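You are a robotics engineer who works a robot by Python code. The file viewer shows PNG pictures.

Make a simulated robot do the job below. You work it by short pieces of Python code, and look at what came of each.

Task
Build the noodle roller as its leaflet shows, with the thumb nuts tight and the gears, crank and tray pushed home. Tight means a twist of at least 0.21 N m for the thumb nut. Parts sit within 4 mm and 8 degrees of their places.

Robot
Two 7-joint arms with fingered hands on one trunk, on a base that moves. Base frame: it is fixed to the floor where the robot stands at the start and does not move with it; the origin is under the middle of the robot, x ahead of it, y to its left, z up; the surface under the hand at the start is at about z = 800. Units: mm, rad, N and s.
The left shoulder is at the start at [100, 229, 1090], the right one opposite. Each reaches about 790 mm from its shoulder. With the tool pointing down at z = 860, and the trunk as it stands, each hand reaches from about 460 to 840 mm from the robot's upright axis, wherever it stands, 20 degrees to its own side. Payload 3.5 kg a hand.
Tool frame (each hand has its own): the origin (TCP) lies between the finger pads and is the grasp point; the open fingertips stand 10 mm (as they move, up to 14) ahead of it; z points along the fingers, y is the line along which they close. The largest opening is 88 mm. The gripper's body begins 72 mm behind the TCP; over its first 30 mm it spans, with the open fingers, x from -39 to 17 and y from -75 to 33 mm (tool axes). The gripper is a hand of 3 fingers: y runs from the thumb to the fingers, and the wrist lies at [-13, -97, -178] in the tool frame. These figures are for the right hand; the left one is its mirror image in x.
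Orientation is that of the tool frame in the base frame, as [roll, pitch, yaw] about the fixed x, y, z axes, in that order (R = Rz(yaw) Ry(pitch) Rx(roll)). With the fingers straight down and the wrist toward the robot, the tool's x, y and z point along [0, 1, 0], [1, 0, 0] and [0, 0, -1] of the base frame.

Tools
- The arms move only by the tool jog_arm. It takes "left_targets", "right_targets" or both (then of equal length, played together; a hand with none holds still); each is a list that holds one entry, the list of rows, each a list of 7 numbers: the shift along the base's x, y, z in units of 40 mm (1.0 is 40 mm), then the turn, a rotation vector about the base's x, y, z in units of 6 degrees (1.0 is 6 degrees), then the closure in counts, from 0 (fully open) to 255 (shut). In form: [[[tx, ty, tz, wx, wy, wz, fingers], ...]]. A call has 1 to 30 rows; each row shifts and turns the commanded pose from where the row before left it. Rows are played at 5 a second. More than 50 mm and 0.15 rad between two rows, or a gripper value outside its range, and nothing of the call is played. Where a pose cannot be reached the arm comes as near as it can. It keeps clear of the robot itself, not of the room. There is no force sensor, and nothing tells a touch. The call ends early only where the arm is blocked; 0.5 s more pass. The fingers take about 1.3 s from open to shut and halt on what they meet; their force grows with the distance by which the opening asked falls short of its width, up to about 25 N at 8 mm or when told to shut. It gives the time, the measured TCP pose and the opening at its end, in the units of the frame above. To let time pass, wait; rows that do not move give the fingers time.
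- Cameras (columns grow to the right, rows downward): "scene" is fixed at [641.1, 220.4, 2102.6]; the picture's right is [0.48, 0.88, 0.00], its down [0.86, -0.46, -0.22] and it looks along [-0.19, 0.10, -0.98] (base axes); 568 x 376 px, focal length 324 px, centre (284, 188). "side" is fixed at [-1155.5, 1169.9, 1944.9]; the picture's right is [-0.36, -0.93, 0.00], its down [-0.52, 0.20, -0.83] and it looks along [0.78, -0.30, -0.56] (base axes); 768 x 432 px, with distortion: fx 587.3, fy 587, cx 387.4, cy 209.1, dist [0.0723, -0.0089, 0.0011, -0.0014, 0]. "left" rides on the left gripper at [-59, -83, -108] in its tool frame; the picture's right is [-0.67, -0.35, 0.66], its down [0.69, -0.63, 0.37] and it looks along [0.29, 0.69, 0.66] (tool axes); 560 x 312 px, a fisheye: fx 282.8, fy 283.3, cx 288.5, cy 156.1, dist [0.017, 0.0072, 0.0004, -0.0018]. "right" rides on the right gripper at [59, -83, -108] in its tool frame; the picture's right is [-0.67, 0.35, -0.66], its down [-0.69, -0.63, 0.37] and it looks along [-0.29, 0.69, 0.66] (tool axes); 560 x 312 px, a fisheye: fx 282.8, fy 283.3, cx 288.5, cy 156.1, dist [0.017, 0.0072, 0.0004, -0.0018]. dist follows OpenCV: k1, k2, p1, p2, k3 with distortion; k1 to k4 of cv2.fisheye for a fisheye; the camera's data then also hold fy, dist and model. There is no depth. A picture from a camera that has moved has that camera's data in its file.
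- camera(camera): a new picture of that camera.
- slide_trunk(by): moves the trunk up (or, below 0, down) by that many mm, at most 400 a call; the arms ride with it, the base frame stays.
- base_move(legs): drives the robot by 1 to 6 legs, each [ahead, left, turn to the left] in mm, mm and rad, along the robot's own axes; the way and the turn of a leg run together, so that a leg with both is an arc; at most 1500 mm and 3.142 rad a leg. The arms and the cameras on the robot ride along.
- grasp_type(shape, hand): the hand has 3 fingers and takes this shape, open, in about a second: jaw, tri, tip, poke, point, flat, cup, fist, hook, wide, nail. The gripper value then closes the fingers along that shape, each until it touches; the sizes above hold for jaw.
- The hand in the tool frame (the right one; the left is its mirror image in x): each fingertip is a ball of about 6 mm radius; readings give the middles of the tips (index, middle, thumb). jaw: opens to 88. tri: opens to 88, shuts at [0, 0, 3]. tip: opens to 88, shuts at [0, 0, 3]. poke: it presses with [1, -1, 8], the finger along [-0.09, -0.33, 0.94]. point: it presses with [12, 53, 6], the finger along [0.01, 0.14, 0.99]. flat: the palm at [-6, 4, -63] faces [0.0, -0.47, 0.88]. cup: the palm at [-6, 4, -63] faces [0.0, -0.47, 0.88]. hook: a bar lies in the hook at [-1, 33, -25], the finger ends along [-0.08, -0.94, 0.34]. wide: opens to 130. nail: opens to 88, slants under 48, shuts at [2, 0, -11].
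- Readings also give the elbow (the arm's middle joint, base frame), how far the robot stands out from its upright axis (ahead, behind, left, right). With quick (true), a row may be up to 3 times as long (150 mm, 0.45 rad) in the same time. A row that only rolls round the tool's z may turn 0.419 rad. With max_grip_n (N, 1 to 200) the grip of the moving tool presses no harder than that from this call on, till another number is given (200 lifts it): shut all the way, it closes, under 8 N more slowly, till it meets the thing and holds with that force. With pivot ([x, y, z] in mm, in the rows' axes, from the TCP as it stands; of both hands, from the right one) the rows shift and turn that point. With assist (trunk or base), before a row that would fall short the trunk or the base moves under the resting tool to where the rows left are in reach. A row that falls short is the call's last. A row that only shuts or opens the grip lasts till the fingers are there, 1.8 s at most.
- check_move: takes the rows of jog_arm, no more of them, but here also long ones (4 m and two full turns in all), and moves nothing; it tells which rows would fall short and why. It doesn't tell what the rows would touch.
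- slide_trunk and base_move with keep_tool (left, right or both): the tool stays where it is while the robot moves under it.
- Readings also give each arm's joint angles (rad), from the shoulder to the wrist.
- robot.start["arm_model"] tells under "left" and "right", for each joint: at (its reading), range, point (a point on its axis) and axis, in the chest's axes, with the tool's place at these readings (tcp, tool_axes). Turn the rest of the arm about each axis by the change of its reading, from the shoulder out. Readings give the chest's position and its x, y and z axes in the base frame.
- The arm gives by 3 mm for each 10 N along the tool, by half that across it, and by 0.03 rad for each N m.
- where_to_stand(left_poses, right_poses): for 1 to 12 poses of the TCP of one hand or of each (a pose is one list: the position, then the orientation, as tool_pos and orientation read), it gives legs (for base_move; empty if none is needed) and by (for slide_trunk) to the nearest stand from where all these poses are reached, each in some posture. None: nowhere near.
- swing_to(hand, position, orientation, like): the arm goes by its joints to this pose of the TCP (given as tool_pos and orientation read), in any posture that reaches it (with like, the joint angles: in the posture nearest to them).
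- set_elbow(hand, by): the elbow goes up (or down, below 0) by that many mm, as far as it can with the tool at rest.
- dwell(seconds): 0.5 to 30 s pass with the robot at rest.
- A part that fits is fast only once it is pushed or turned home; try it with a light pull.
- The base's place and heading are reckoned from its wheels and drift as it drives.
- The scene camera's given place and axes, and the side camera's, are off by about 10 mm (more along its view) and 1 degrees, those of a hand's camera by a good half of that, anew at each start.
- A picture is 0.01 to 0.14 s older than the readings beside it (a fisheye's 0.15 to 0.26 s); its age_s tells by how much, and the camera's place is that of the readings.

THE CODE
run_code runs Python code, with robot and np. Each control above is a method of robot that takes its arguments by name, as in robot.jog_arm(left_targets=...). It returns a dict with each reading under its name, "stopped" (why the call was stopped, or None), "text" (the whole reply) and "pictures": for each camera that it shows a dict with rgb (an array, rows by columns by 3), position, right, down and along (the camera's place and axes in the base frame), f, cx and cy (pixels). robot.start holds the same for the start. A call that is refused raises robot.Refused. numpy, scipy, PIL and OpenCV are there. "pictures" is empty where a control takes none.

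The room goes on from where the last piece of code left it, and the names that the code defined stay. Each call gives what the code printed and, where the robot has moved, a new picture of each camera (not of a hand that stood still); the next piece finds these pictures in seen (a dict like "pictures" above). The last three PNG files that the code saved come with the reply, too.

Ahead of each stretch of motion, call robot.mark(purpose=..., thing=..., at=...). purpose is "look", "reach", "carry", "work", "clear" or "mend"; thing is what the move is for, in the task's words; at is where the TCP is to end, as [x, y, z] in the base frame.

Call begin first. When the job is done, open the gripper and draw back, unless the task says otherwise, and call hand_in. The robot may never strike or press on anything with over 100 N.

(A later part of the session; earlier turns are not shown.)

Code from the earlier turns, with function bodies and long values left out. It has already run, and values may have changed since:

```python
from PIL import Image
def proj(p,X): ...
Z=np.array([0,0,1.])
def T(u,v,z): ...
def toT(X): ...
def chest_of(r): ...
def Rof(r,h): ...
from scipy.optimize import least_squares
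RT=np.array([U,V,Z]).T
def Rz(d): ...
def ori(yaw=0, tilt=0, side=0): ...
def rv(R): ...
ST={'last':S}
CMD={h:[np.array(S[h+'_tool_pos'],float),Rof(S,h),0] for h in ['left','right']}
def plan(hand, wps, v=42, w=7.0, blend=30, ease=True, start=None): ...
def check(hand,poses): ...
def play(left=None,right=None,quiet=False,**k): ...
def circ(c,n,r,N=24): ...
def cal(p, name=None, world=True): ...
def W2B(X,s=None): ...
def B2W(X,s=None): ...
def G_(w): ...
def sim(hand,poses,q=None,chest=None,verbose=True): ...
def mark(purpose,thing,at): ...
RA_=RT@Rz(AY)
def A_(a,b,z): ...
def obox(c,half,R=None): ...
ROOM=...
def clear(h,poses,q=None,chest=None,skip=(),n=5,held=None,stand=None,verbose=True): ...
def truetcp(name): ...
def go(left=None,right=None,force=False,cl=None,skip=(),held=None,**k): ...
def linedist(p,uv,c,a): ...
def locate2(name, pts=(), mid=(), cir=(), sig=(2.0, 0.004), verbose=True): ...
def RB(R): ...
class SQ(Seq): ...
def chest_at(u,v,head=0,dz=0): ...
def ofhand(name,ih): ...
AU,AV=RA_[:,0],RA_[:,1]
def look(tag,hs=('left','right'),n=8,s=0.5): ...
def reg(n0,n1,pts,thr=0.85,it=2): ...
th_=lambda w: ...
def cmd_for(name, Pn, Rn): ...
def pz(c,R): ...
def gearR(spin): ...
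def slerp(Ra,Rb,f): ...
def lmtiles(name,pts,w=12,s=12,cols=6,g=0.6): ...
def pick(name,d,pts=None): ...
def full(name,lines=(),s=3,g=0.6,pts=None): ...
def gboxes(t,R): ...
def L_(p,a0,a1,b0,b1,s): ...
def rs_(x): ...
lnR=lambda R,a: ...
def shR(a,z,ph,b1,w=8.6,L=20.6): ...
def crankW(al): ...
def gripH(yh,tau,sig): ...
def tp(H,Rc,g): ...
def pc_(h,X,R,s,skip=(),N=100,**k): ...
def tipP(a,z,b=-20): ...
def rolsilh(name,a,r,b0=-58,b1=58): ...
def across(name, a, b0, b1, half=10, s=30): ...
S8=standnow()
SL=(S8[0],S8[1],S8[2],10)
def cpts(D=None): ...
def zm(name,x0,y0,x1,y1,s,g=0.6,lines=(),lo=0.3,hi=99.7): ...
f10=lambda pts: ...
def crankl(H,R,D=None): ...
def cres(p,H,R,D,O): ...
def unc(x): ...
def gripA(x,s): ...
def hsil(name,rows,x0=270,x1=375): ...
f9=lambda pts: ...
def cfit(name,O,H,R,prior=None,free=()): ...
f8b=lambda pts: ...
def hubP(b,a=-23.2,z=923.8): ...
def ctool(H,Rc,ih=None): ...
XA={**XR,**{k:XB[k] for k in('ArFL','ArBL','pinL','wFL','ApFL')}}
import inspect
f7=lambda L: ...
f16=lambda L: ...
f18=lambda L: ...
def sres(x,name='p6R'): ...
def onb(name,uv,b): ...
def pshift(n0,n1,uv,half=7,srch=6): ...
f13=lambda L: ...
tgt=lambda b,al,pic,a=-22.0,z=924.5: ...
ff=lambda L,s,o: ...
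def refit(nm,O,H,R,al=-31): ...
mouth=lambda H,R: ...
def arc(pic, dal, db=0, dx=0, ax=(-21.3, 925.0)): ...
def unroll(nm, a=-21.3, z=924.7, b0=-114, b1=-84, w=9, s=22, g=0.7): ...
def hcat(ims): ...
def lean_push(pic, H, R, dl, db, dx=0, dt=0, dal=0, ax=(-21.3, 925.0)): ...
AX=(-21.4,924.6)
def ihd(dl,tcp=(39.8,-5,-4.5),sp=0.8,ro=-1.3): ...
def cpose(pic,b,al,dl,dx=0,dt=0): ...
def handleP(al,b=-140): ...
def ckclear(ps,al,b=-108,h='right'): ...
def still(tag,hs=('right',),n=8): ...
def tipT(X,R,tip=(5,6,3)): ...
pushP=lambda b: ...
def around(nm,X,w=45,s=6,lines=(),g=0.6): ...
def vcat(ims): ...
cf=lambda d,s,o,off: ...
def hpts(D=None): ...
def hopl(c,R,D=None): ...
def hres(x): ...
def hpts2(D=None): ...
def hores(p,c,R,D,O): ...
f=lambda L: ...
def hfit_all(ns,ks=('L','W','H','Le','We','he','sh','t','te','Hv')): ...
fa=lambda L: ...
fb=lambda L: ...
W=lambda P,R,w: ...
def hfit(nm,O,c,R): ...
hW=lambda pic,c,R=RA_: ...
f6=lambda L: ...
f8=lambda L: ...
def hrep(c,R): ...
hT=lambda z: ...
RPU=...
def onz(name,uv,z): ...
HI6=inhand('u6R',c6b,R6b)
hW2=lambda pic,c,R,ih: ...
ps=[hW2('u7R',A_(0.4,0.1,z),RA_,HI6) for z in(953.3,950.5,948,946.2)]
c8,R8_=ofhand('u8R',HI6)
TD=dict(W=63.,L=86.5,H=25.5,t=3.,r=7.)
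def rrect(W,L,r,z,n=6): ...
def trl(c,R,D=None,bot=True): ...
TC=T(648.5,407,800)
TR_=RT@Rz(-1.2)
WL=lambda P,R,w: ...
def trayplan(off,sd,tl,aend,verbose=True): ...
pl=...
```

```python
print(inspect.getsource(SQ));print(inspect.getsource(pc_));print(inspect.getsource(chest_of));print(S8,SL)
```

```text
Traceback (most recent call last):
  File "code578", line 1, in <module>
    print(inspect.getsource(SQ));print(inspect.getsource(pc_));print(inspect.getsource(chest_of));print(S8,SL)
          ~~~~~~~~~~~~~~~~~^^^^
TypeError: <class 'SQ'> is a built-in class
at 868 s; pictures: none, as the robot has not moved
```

```python
for dz in(10,19,60,100,150): c_=chest_at(*S8[:3],dz);print(dz,np.round(c_[0]),np.round(c_[1][:,0],3))
print(chest_of(ST['last']))
def trayplan2(off,sd,tl,aend,dz,way,zc=885):
    c_=chest_at(*S8[:3],dz);ch=(W2B(c_[0]),RB(c_[1]))
    Rg=ori(-1.2,tl,sd);Pg=TC+TR_@[-61.5,-off,18.5];TI=(Rg.T@(TC-Pg),Rg.T@TR_)
    tw=lambda c,R:WL(c-R@TI[1].T@TI[0],R@TI[1].T,0)
    tp_=np.vstack(trl(np.zeros(3),np.eye(3)))@TI[1].T+TI[0];Rf=RA_@Rz(-90)
    q0=SQ('left',ST['last']['left_joint angles'],(*S8[:3],19)).move((*S8[:3],dz),True,verbose=False).q
    p0=plan('left',[WL(Pg+Z*25,Rg,30),WL(Pg,Rg,26)],v=20)
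    p1=plan('left',[tw(TC+Z*55,TR_)]+[tw(T(u,v,zc),RT@Rz(y)) for u,v,y in way]+[tw(A_(-170,0,845),Rf)],v=30,blend=45,start=p0[-1])
    p2=plan('left',[tw(A_(-150,0,834),Rf),tw(A_(aend,0,832),Rf)],v=15,start=p1[-1])
    print('dz',dz,'off',off,'side',sd,'tilt',tl);_,q=sim('left',p0,q=q0,chest=ch,verbose=False)
    _,q2=sim('left',p1,q=q,chest=ch);clear('left',p1[2:],q=q,chest=ch,skip=('tray',),held=tp_,n=4);_,q3=sim('left',p2,q=q2,chest=ch);clear('left',p2,q=q2,chest=ch,skip=('tray',),n=3)
    return p0,p1,p2,TI,tp_,q3
for dz in(19,80,120,150):
    pl=trayplan2(15,21,12,-65,dz,[(500,400,-25),(335,340,-70),(310,170,-89)])
```

```text
10 [ -82.  222. 1078.] [ 0.927  0.294 -0.233]
19 [ -85.  221. 1088.] [ 0.929  0.295 -0.222]
60 [ -98.  215. 1132.] [ 0.939  0.298 -0.173]
100 [-111.  209. 1175.] [ 0.946  0.3   -0.126]
150 [-128.  202. 1229.] [ 0.951  0.301 -0.065]
(array([-104.1,  205.6, 1084.4]), array([[ 0.939 , -0.2696,  0.2137],
       [ 0.2627,  0.963 ,  0.0602],
       [-0.2221, -0.0004,  0.975 ]]))
dz 19 off 15 side 21 tilt 12
left NOT OK rows 22 min margin -0.23 j4 row 13 err 0.0 camgap 102 max dq 0.16 elbow zmin 1013 end elb [ 316.  599. 1013.] q [ 1.33  0.81 -1.29  2.38  0.91 -1.03  0.62]
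  clear: [('frameL', (12, 'held', 14)), ('plate', (13, 'held', 19)), ('guard', (18, 'held', 13)), ('rod-5474', (19, 'held', 14))]
left ok rows 9 min margin 0.15 j4 row 0 err 0.0 camgap 102 max dq 0.06 elbow zmin 1013 end elb [ 324.  598. 1047.] q [ 1.46  0.84 -1.37  2.02  1.13 -0.65  0.2 ]
  clear: [('frameL', (5, 'fing', 8)), ('plate', (9, 'thumb', 8)), ('nutFL', (10, 'palm', 8))]
dz 80 off 15 side 21 tilt 12
left NOT OK rows 22 min margin -0.07 j4 row 13 err 0.0 camgap 102 max dq 0.16 elbow zmin 1052 end elb [ 293.  595. 1075.] q [ 1.27  0.77 -1.52  2.21  0.63 -0.77  0.63]
  clear: [('frameL', (12, 'held', 14)), ('plate', (13, 'held', 19)), ('guard', (18, 'held', 13)), ('rod-5474', (19, 'held', 14))]
left ok rows 9 min margin 0.32 j4 row 0 err 0.1 camgap 102 max dq 0.06 elbow zmin 1076 end elb [ 314.  570. 1126.] q [ 1.49  0.75 -1.68  1.84  0.79 -0.33  0.37]
  clear: [('frameL', (5, 'fing', 8)), ('plate', (9, 'thumb', 8)), ('nutFL', (10, 'palm', 8))]
dz 120 off 15 side 21 tilt 12
left NOT OK rows 22 min margin 0.07 j4 row 13 err 0.0 camgap 102 max dq 0.17 elbow zmin 1077 end elb [ 281.  584. 1115.] q [ 1.24  0.72 -1.65  2.08  0.43 -0.62  0.71]
  clear: [('frameL', (12, 'held', 14)), ('plate', (13, 'held', 19)), ('guard', (18, 'held', 13)), ('rod-5474', (19, 'held', 14))]
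left ok rows 9 min margin 0.46 j4 row 0 err 0.0 camgap 102 max dq 0.06 elbow zmin 1116 end elb [ 304.  550. 1157.] q [ 1.43  0.65 -1.79  1.68  0.5  -0.19  0.57]
  clear: [('frameL', (5, 'fing', 8)), ('plate', (9, 'thumb', 8)), ('nutFL', (10, 'palm', 8))]
dz 150 off 15 side 21 tilt 12
left ok rows 22 min margin 0.18 j4 row 13 err 0.0 camgap 102 max dq 0.18 elbow zmin 1097 end elb [ 271.  573. 1141.] q [ 1.2   0.67 -1.73  1.96  0.28 -0.52  0.79]
  clear: [('frameL', (12, 'held', 14)), ('plate', (13, 'held', 19)), ('guard', (18, 'held', 13)), ('rod-5474', (19, 'held', 14))]
left ok rows 9 min margin 0.58 j4 row 0 err 0.0 camgap 102 max dq 0.06 elbow zmin 1141 end elb [ 291.  536. 1170.] q [ 1.35  0.58 -1.82  1.55  0.29 -0.1   0.71]
  clear: [('frameL', (5, 'fing', 8)), ('plate', (9, 'thumb', 8)), ('nutFL', (10, 'palm', 8))]
at 868 s; pictures: none, as the robot has not moved
```

```python
W=lambda P,R,w:(*cmd_for('u8R',P,R),G_(w))
Pt,Rt=truetcp('u8R');Rw=ori(0,5,0)
st=W(Pt,Rt,72)
ps=[st]+plan('right',[W(Pt+Z*28,Rt,74),W(A_(-20,-40,1040),Rw,70),W(A_(-78,-118,1025),Rw,50)],v=24,blend=20,start=st)
mark('clear','hopper',ps[-1][0]);go(right=ps,cl=2)
mark('reach','tray',WL(TC+TR_@[-61.5,-15,18.5],Rw,0)[0])
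r=robot.slide_trunk(by=120,keep_tool='both');ST['last']=r;print(r['stopped'],r['chest position'])
for h in('left','right'): print(h,(np.array(r[h+'_tool_pos'])-CMD[h][0]).round(1),np.degrees(rv(Rof(r,h)@CMD[h][1].T)).round(2),np.round(r[h+'_joint angles'],2),r[h+'_elbow'])
look('v1')
full('v1R',hopl(A_(0.5,0,947),RA_)+crankl(hubP(-106.5,*AX),crankW(180)),pts=XA).save('a.png');full('v1L',trl(TC,TR_)).save('b.png')
```

```text
right ok rows 10 min margin 0.16 j4 row 9 err 0.1 camgap 100 max dq 0.09 elbow zmin 1125 end elb [ 182. -258. 1163.] q [ 1.6   1.53 -0.98  2.35  1.74 -1.65  1.76]
  clear: [('hopper', (3, 'thumb', 0)), ('hopears', (30, 'thumb', 0)), ('rollF2', (35, 'thumb', 0)), ('rollF', (38, 'thumb', 0))]
t 871.8 stopped None base [-142.6, 193.5, 0.274] chest [-104.6, 205.2, 1083.4]
right T [ 384.9  -15.5 1022.3] err [-3.2 -3.3  0.2] rot err [-0.01  0.03  0.17] w 52.6 elb [ 135. -277. 1165.] q [ 1.61  1.55 -0.98  2.37  1.75 -1.65  1.76]
None [-145.9, 192.1, 1207.7]
left [ 0.6  1.7 -1.2] [ 0.06  0.01 -0.21] [ 1.06  0.76 -1.18  1.45  0.7  -1.08  1.54] [37.7, 639.2, 1104.1]
right [-0.3 -2.9 -0.6] [-0.04  0.09  0.17] [ 1.23  1.34 -1.18  2.25  1.23 -1.43  1.76] [204.3, -213.1, 1231.0]
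left settled [578.2 392.5 879.9] err [ 0.7  1.2 -0.4] [ 0.14  0.06 -0.12]
at 875 s; pictures: scene, right, side, a.png, b.png
```

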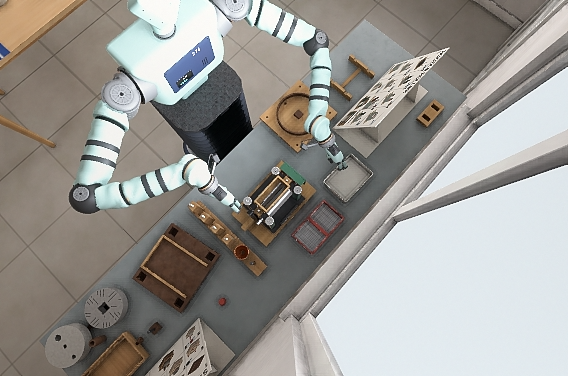

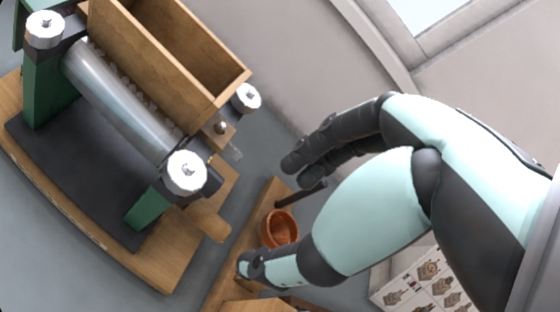

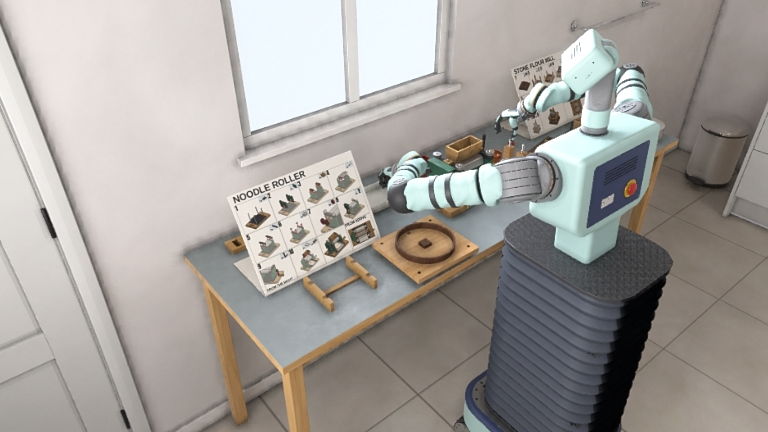

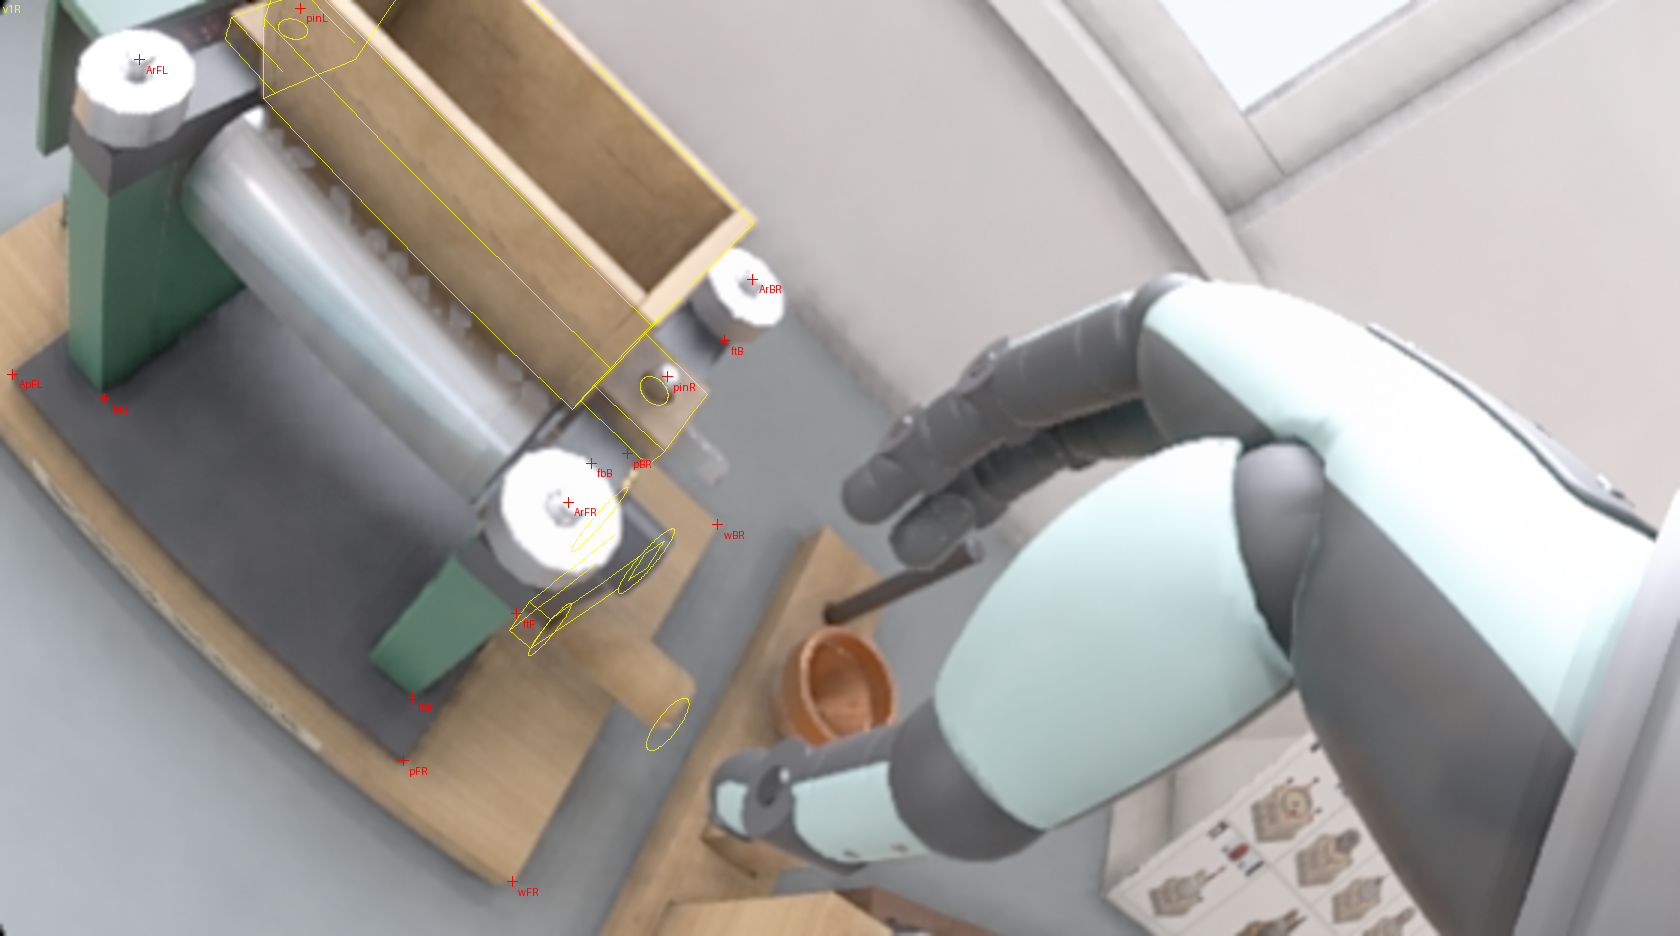

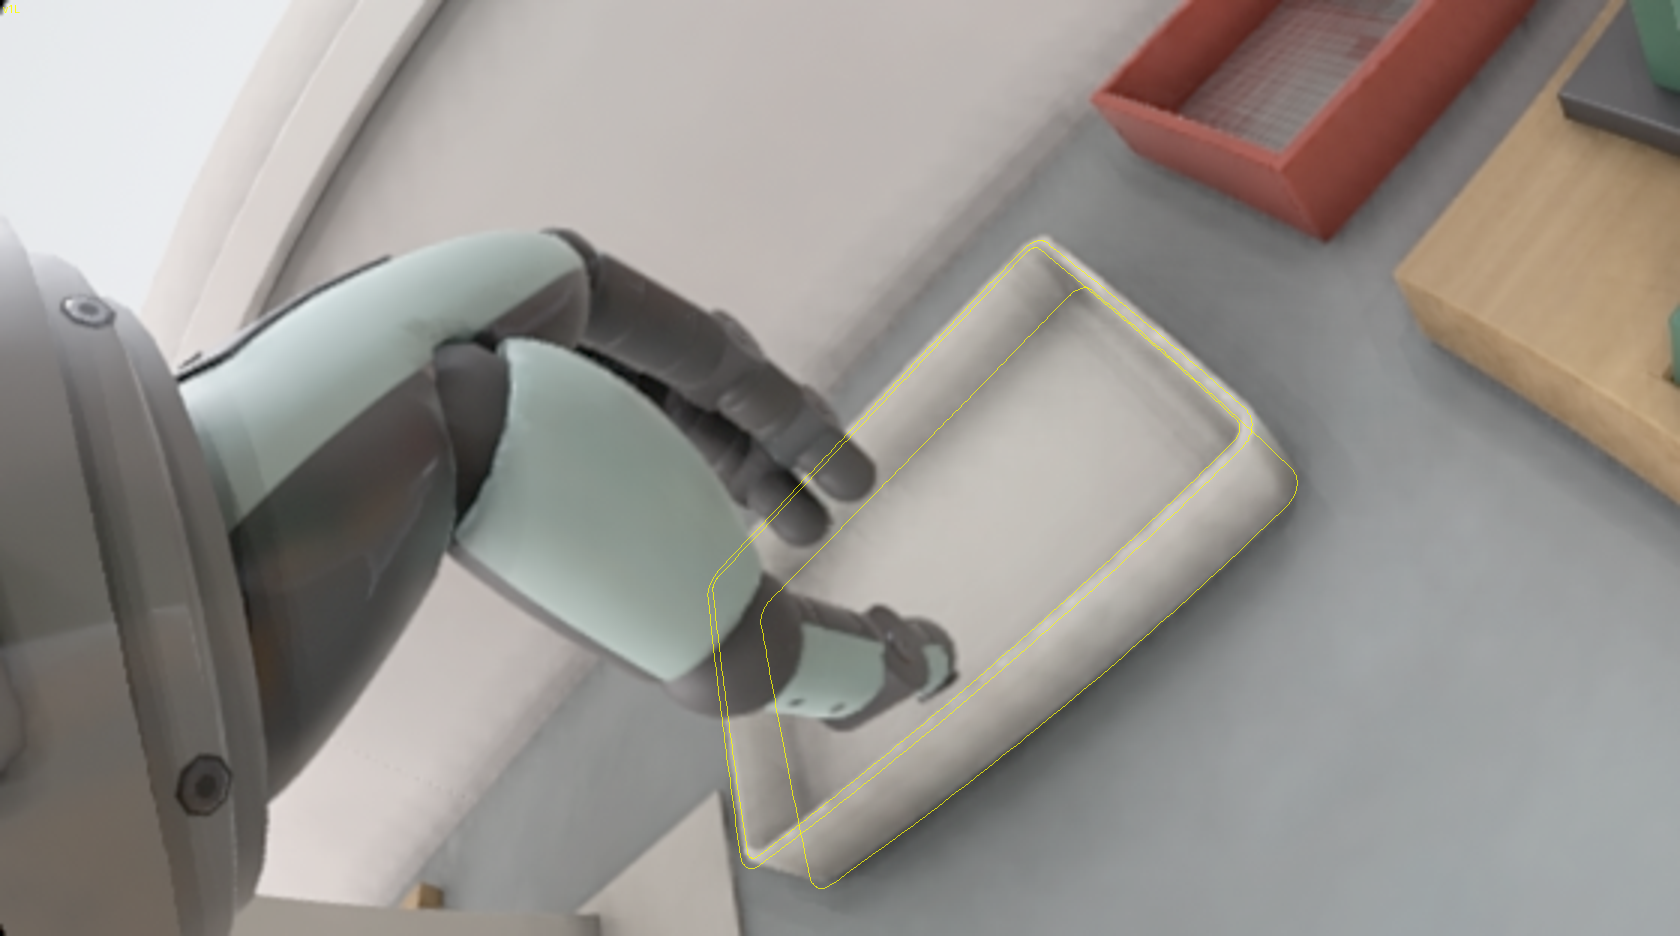

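```python
lmtiles('v1R',XA).save('a.png')
zm('v1R',160,150,250,260,12,g=0.6).save('b.png')
for n in('u4R','u6R','u8R','u1R'):
    c=cal(n);print(n,proj(c,handleP(180,-150))[0].round(0))
```

```text
u4R [265. 347.]
u6R [281. 348.]
u8R [297. 351.]
u1R [ 47. 573.]
at 875 s; pictures: a.png, b.png
```

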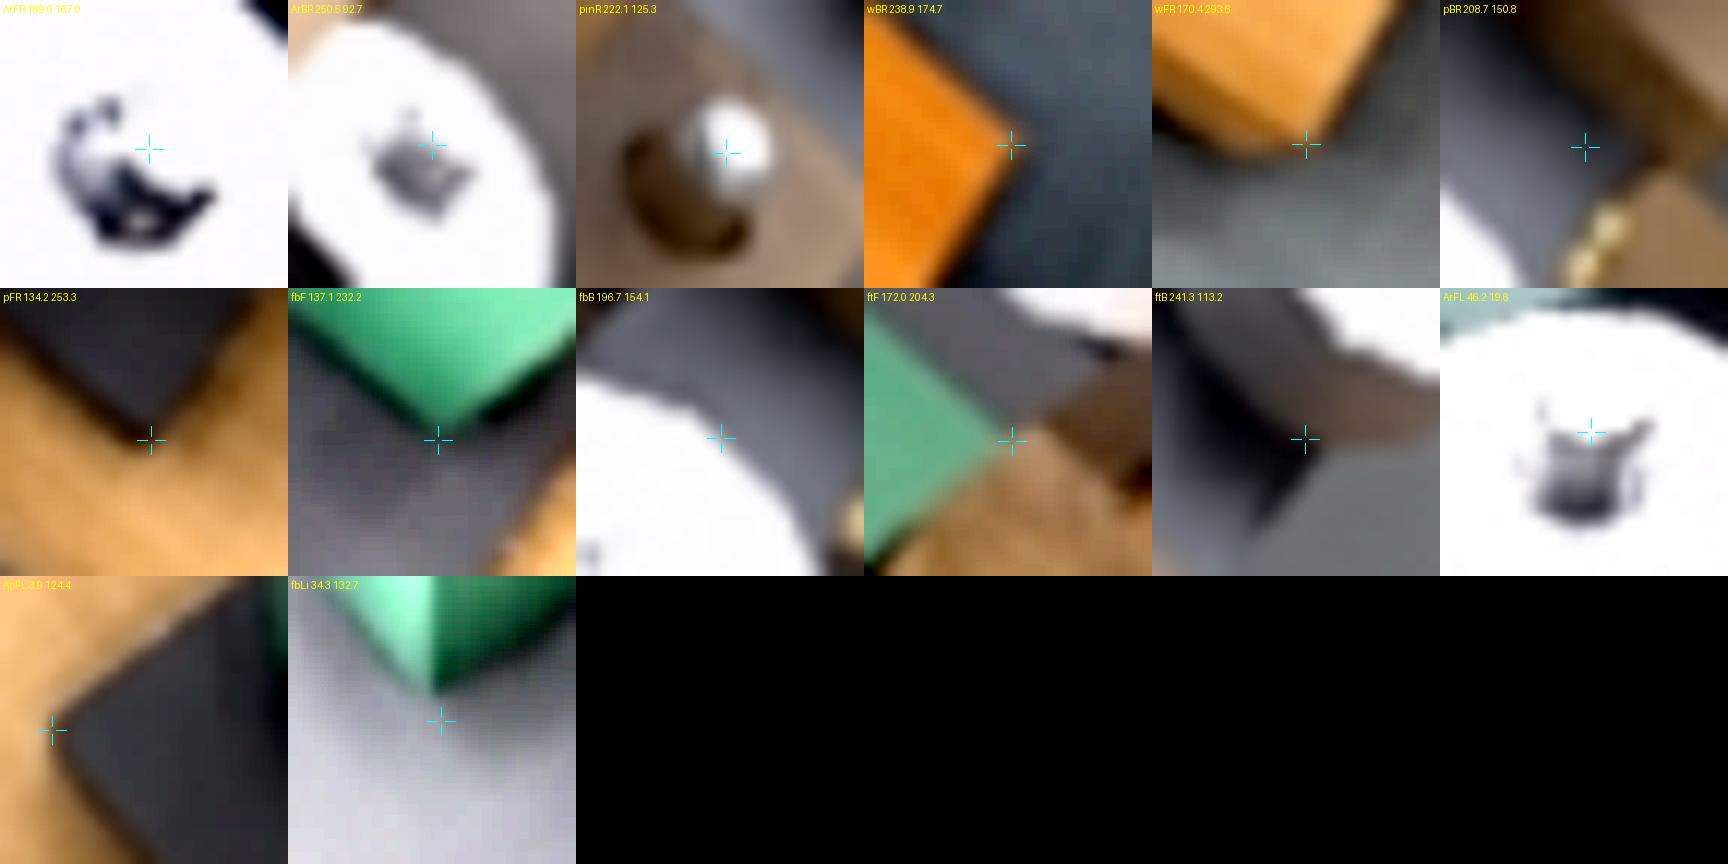

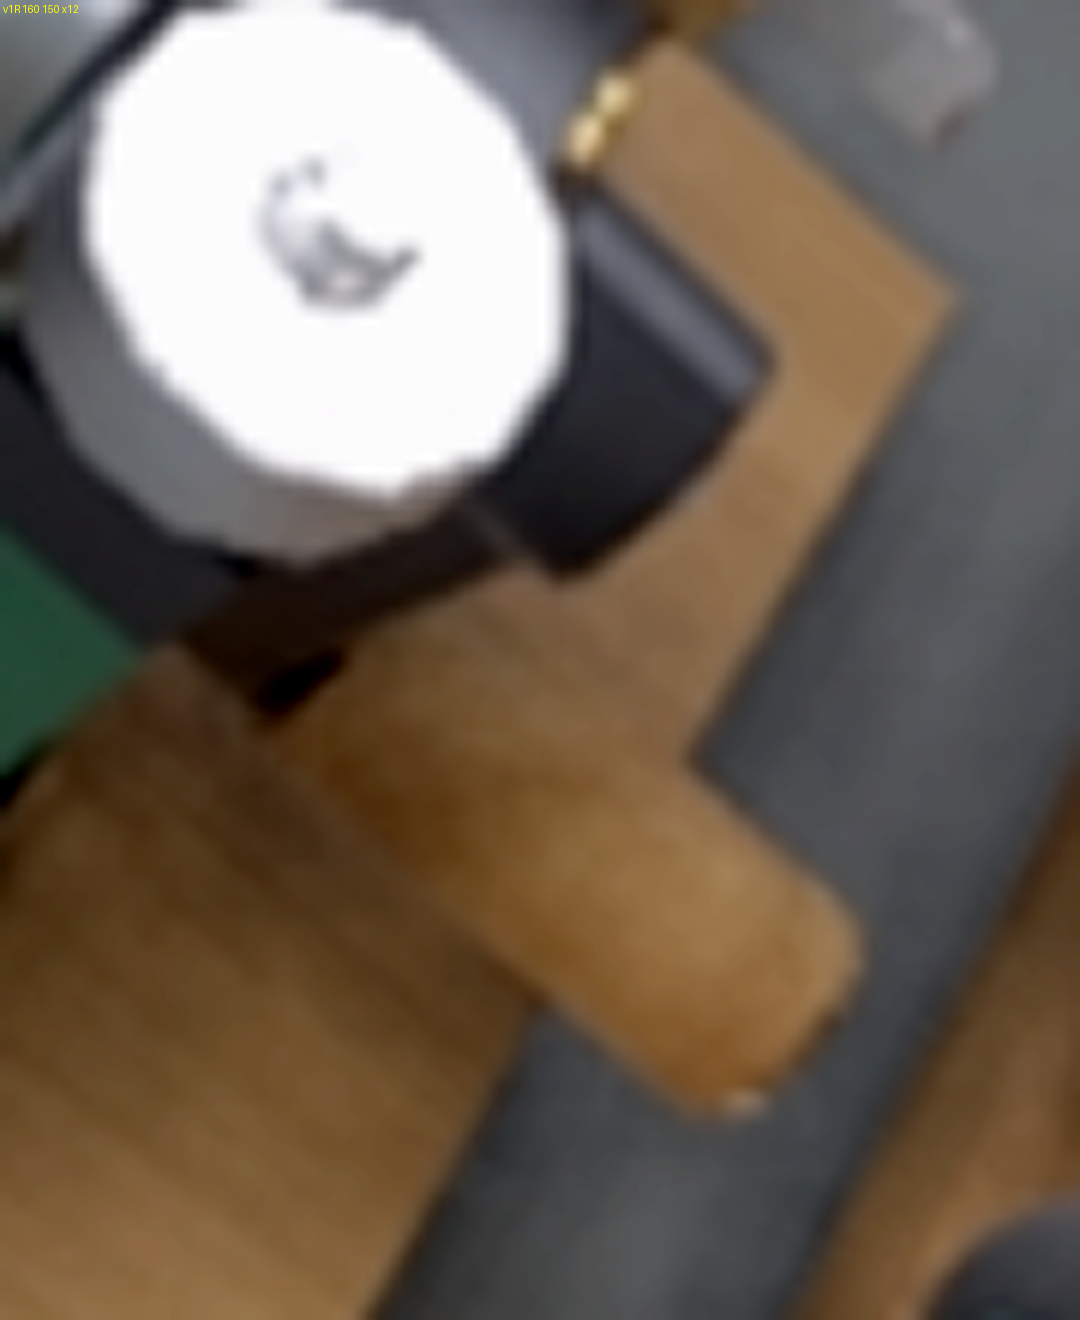

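```python
o=pick('v1R',dict(ArFR=(0.7,0.3),pinR=(0.5,-0.6),wBR=(0.9,0.2),wFR=(0.5,0),pFR=(-0.1,-0.4),fbF=(0.3,-0.7),ArFL=(0.4,-1.3),ApFL=(0.3,-0.3),fbLi=(-0.6,-2.2)),XA)
locate2('v1R',pts=[(XA[k],o[k],1 if k!='fbLi' else 0.3) for k in o],sig=(2.0,0.005))
def alpha(nm,e1,e2,al0=185):
    p=cal(nm);f_=lambda x:np.r_[np.abs(linedist(p,e1,handleP(x[0]),AV))-x[1],np.abs(linedist(p,e2,handleP(x[0]),AV))-x[1]]
    s=least_squares(f_,[al0,12]);print(nm,'alpha %.1f r %.1f'%tuple(s.x),s.fun.round(1));return s.x[0]
f12=lambda L:ff(L,12,[160,150])
alpha('v1R',f12([(700,772),(770,835),(835,900)]),f12([(470,945),(540,1000),(680,1105)]))
alpha('p22R',ff([(500,1030),(700,1205)],6,[195,0]),ff([(130,1120),(390,1325)],6,[195,0]))
alpha('p20R',ff([(515,1005),(700,1180)],6,[195,0]),ff([(220,1150),(440,1335)],6,[195,0]))
zm('v1R',160,150,250,260,12,g=0.6,lines=crankl(hubP(-106.5,*AX),crankW(187))).save('b.png')
```

```text
locate v1R [ 0.6 -0.  -0.7] [ 0.07 -0.13 -0.11] [-0.1 -0.5  0.3  0.3 -0.2 -0.4 -0.3 -0.   0.3  0.2 -0.   0.5 -0.1  0.3 -0.1 -0.4  0.3  0.5]
v1R alpha 186.6 r 12.4 [ 0.5  0.2 -0.7  0.1  0.1 -0.2]
p22R alpha 178.5 r 12.3 [-0.   0.   0.2 -0.2]
p20R alpha 183.8 r 12.3 [ 0.3 -0.3 -0.1  0.1]
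at 875 s; pictures: b.png
```

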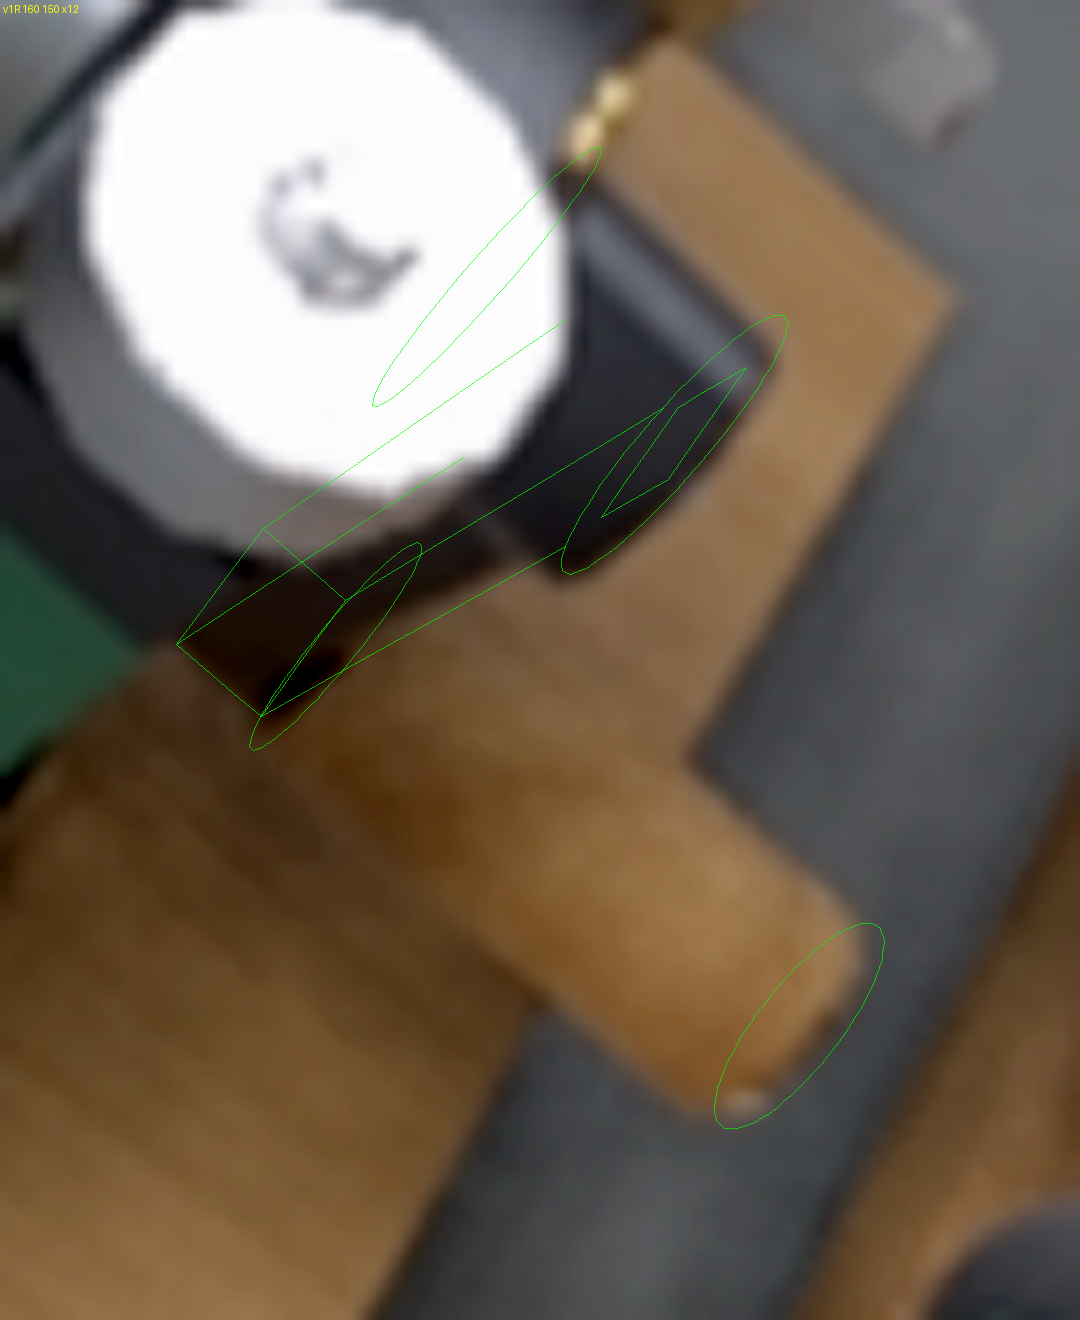

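```python
still('w0',('left',))
full('w0L',trl(TC,TR_))
p0,p1,p2,TI,tp_,q=trayplan2(15,21,12,-65,140,[(500,400,-25),(335,340,-70),(310,170,-89)])
print(chest_of(ST['last']))
```

```text
dz 140 off 15 side 21 tilt 12
left ok rows 22 min margin 0.14 j4 row 13 err 0.0 camgap 102 max dq 0.18 elbow zmin 1097 end elb [ 278.  573. 1140.] q [ 1.25  0.68 -1.74  2.    0.28 -0.54  0.84]
  clear: [('frameL', (12, 'held', 14)), ('plate', (13, 'held', 19)), ('guard', (18, 'held', 13)), ('rod-5474', (19, 'held', 14))]
left ok rows 9 min margin 0.54 j4 row 0 err 0.0 camgap 102 max dq 0.05 elbow zmin 1140 end elb [ 296.  539. 1168.] q [ 1.38  0.6  -1.83  1.59  0.29 -0.13  0.75]
  clear: [('frameL', (5, 'fing', 8)), ('plate', (9, 'thumb', 8)), ('nutFL', (10, 'palm', 8))]
(array([-146.2,  192. , 1207.7]), array([[ 0.9597, -0.2696,  0.0792],
       [ 0.2687,  0.963 ,  0.0218],
       [-0.0821,  0.0004,  0.9966]]))
at 875 s; pictures: none, as the robot has not moved
```

```python
full('w0L',trl(TC,TR_)).save('a.png')
for n in ('scene','side'):
    r=robot.camera(camera=n);Image.fromarray(r['pictures'][n]['rgb']).resize((1136,752) if n=='scene' else (1536,864),Image.BICUBIC).save(n+'.png')
print([ (toT(B2W(p[0])).round(1),round(p[2])) for p in p0])
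print(toT(truetcp('w0L')[0]))
```

```text
[(array([578.9, 391.6, 874.6]), 168), (array([581.5, 392.2, 864.1]), 168), (array([584.1, 392.7, 853.7]), 168), (array([586.2, 393.2, 842. ]), 168), (array([586.7, 393.3, 826.2]), 176), (array([586.7, 393.3, 818.5]), 180)]
[578.1588274  392.47351645 879.87756027]
at 875 s; pictures: a.png, scene.png, side.png
```

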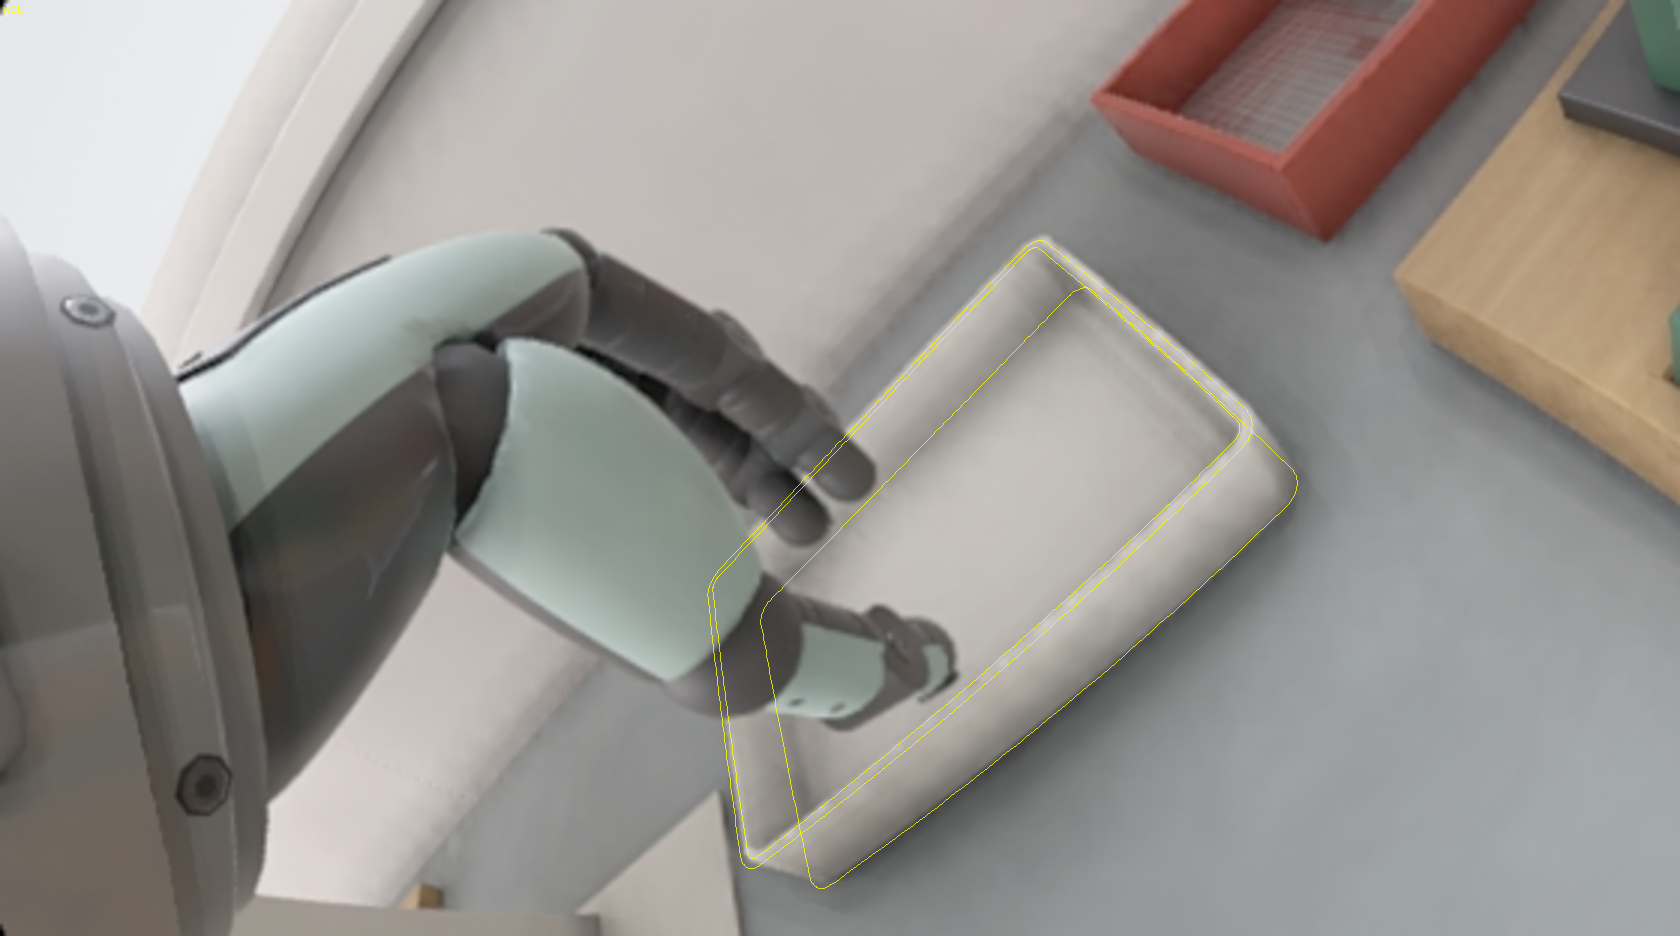

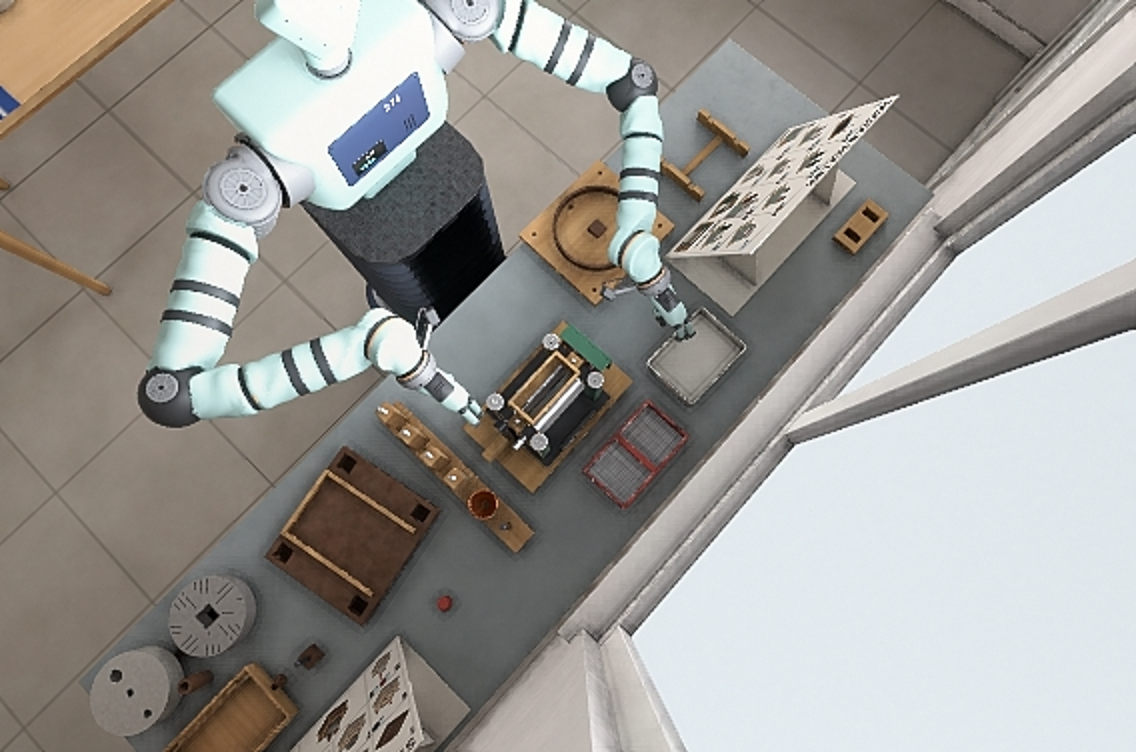

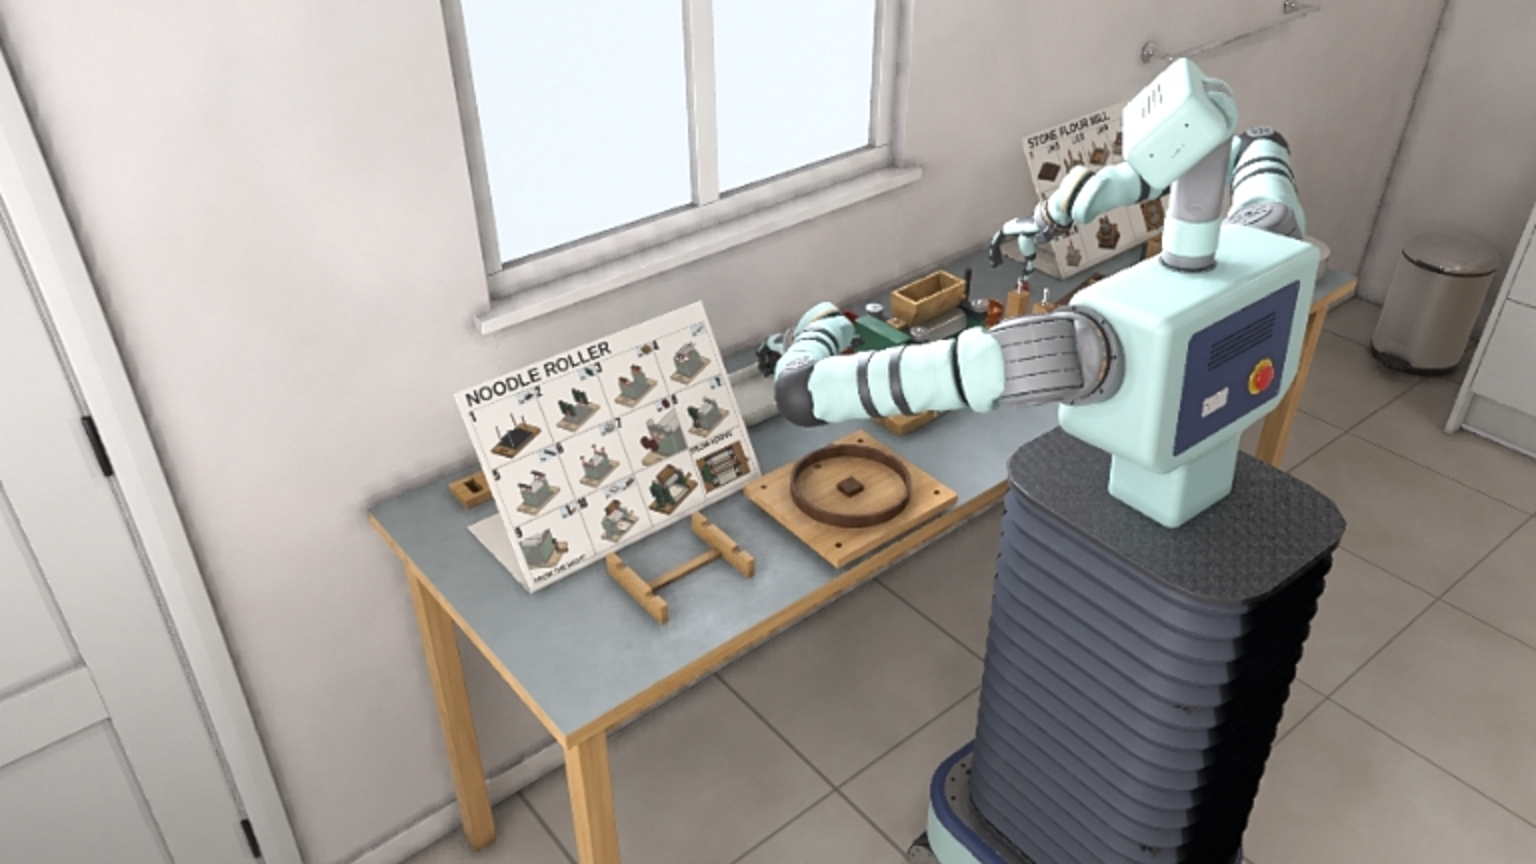

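```python
Rg=ori(-1.2,12,21);Pg=TC+TR_@[-61.5,-15,18.5]
mark('reach','tray',W2B(Pg))
ps=plan('left',[WL(Pg+Z*25,Rg,30),WL(Pg,Rg,26)],v=20)
go(left=ps,skip=('tray',))
look('w1',('left',))
full('w1L',trl(TC,TR_)).save('a.png')
```

```text
left ok rows 6 min margin 0.91 j2 row 5 err 0.0 camgap 102 max dq 0.07 elbow zmin 1077 end elb [ 267.  541. 1077.] q [ 1.09  0.51 -1.33  1.14  0.56 -1.22  1.51]
  clear: [('table', (6, 'thumb', 5)), ('guards', (33, 'cam', 4)), ('guard', (33, 'cam', 4)), ('guardf', (38, 'cam', 5))]
t 877.1 stopped None base [-142.6, 193.5, 0.274] chest [-145.6, 192.1, 1208.7]
left T [568.2 364.5 818. ] err [-0.3  0.9 -0.5] rot err [ 0.14  0.04 -0.3 ] w 26.2 elb [ 255.  524. 1079.] q [ 1.08  0.52 -1.32  1.16  0.55 -1.23  1.5 ]
left settled [587.3 394.8 819.1] err [0.6 1.5 0.6] [ 0.29  0.07 -0.39]
at 878 s; pictures: scene, left, side, a.png
```

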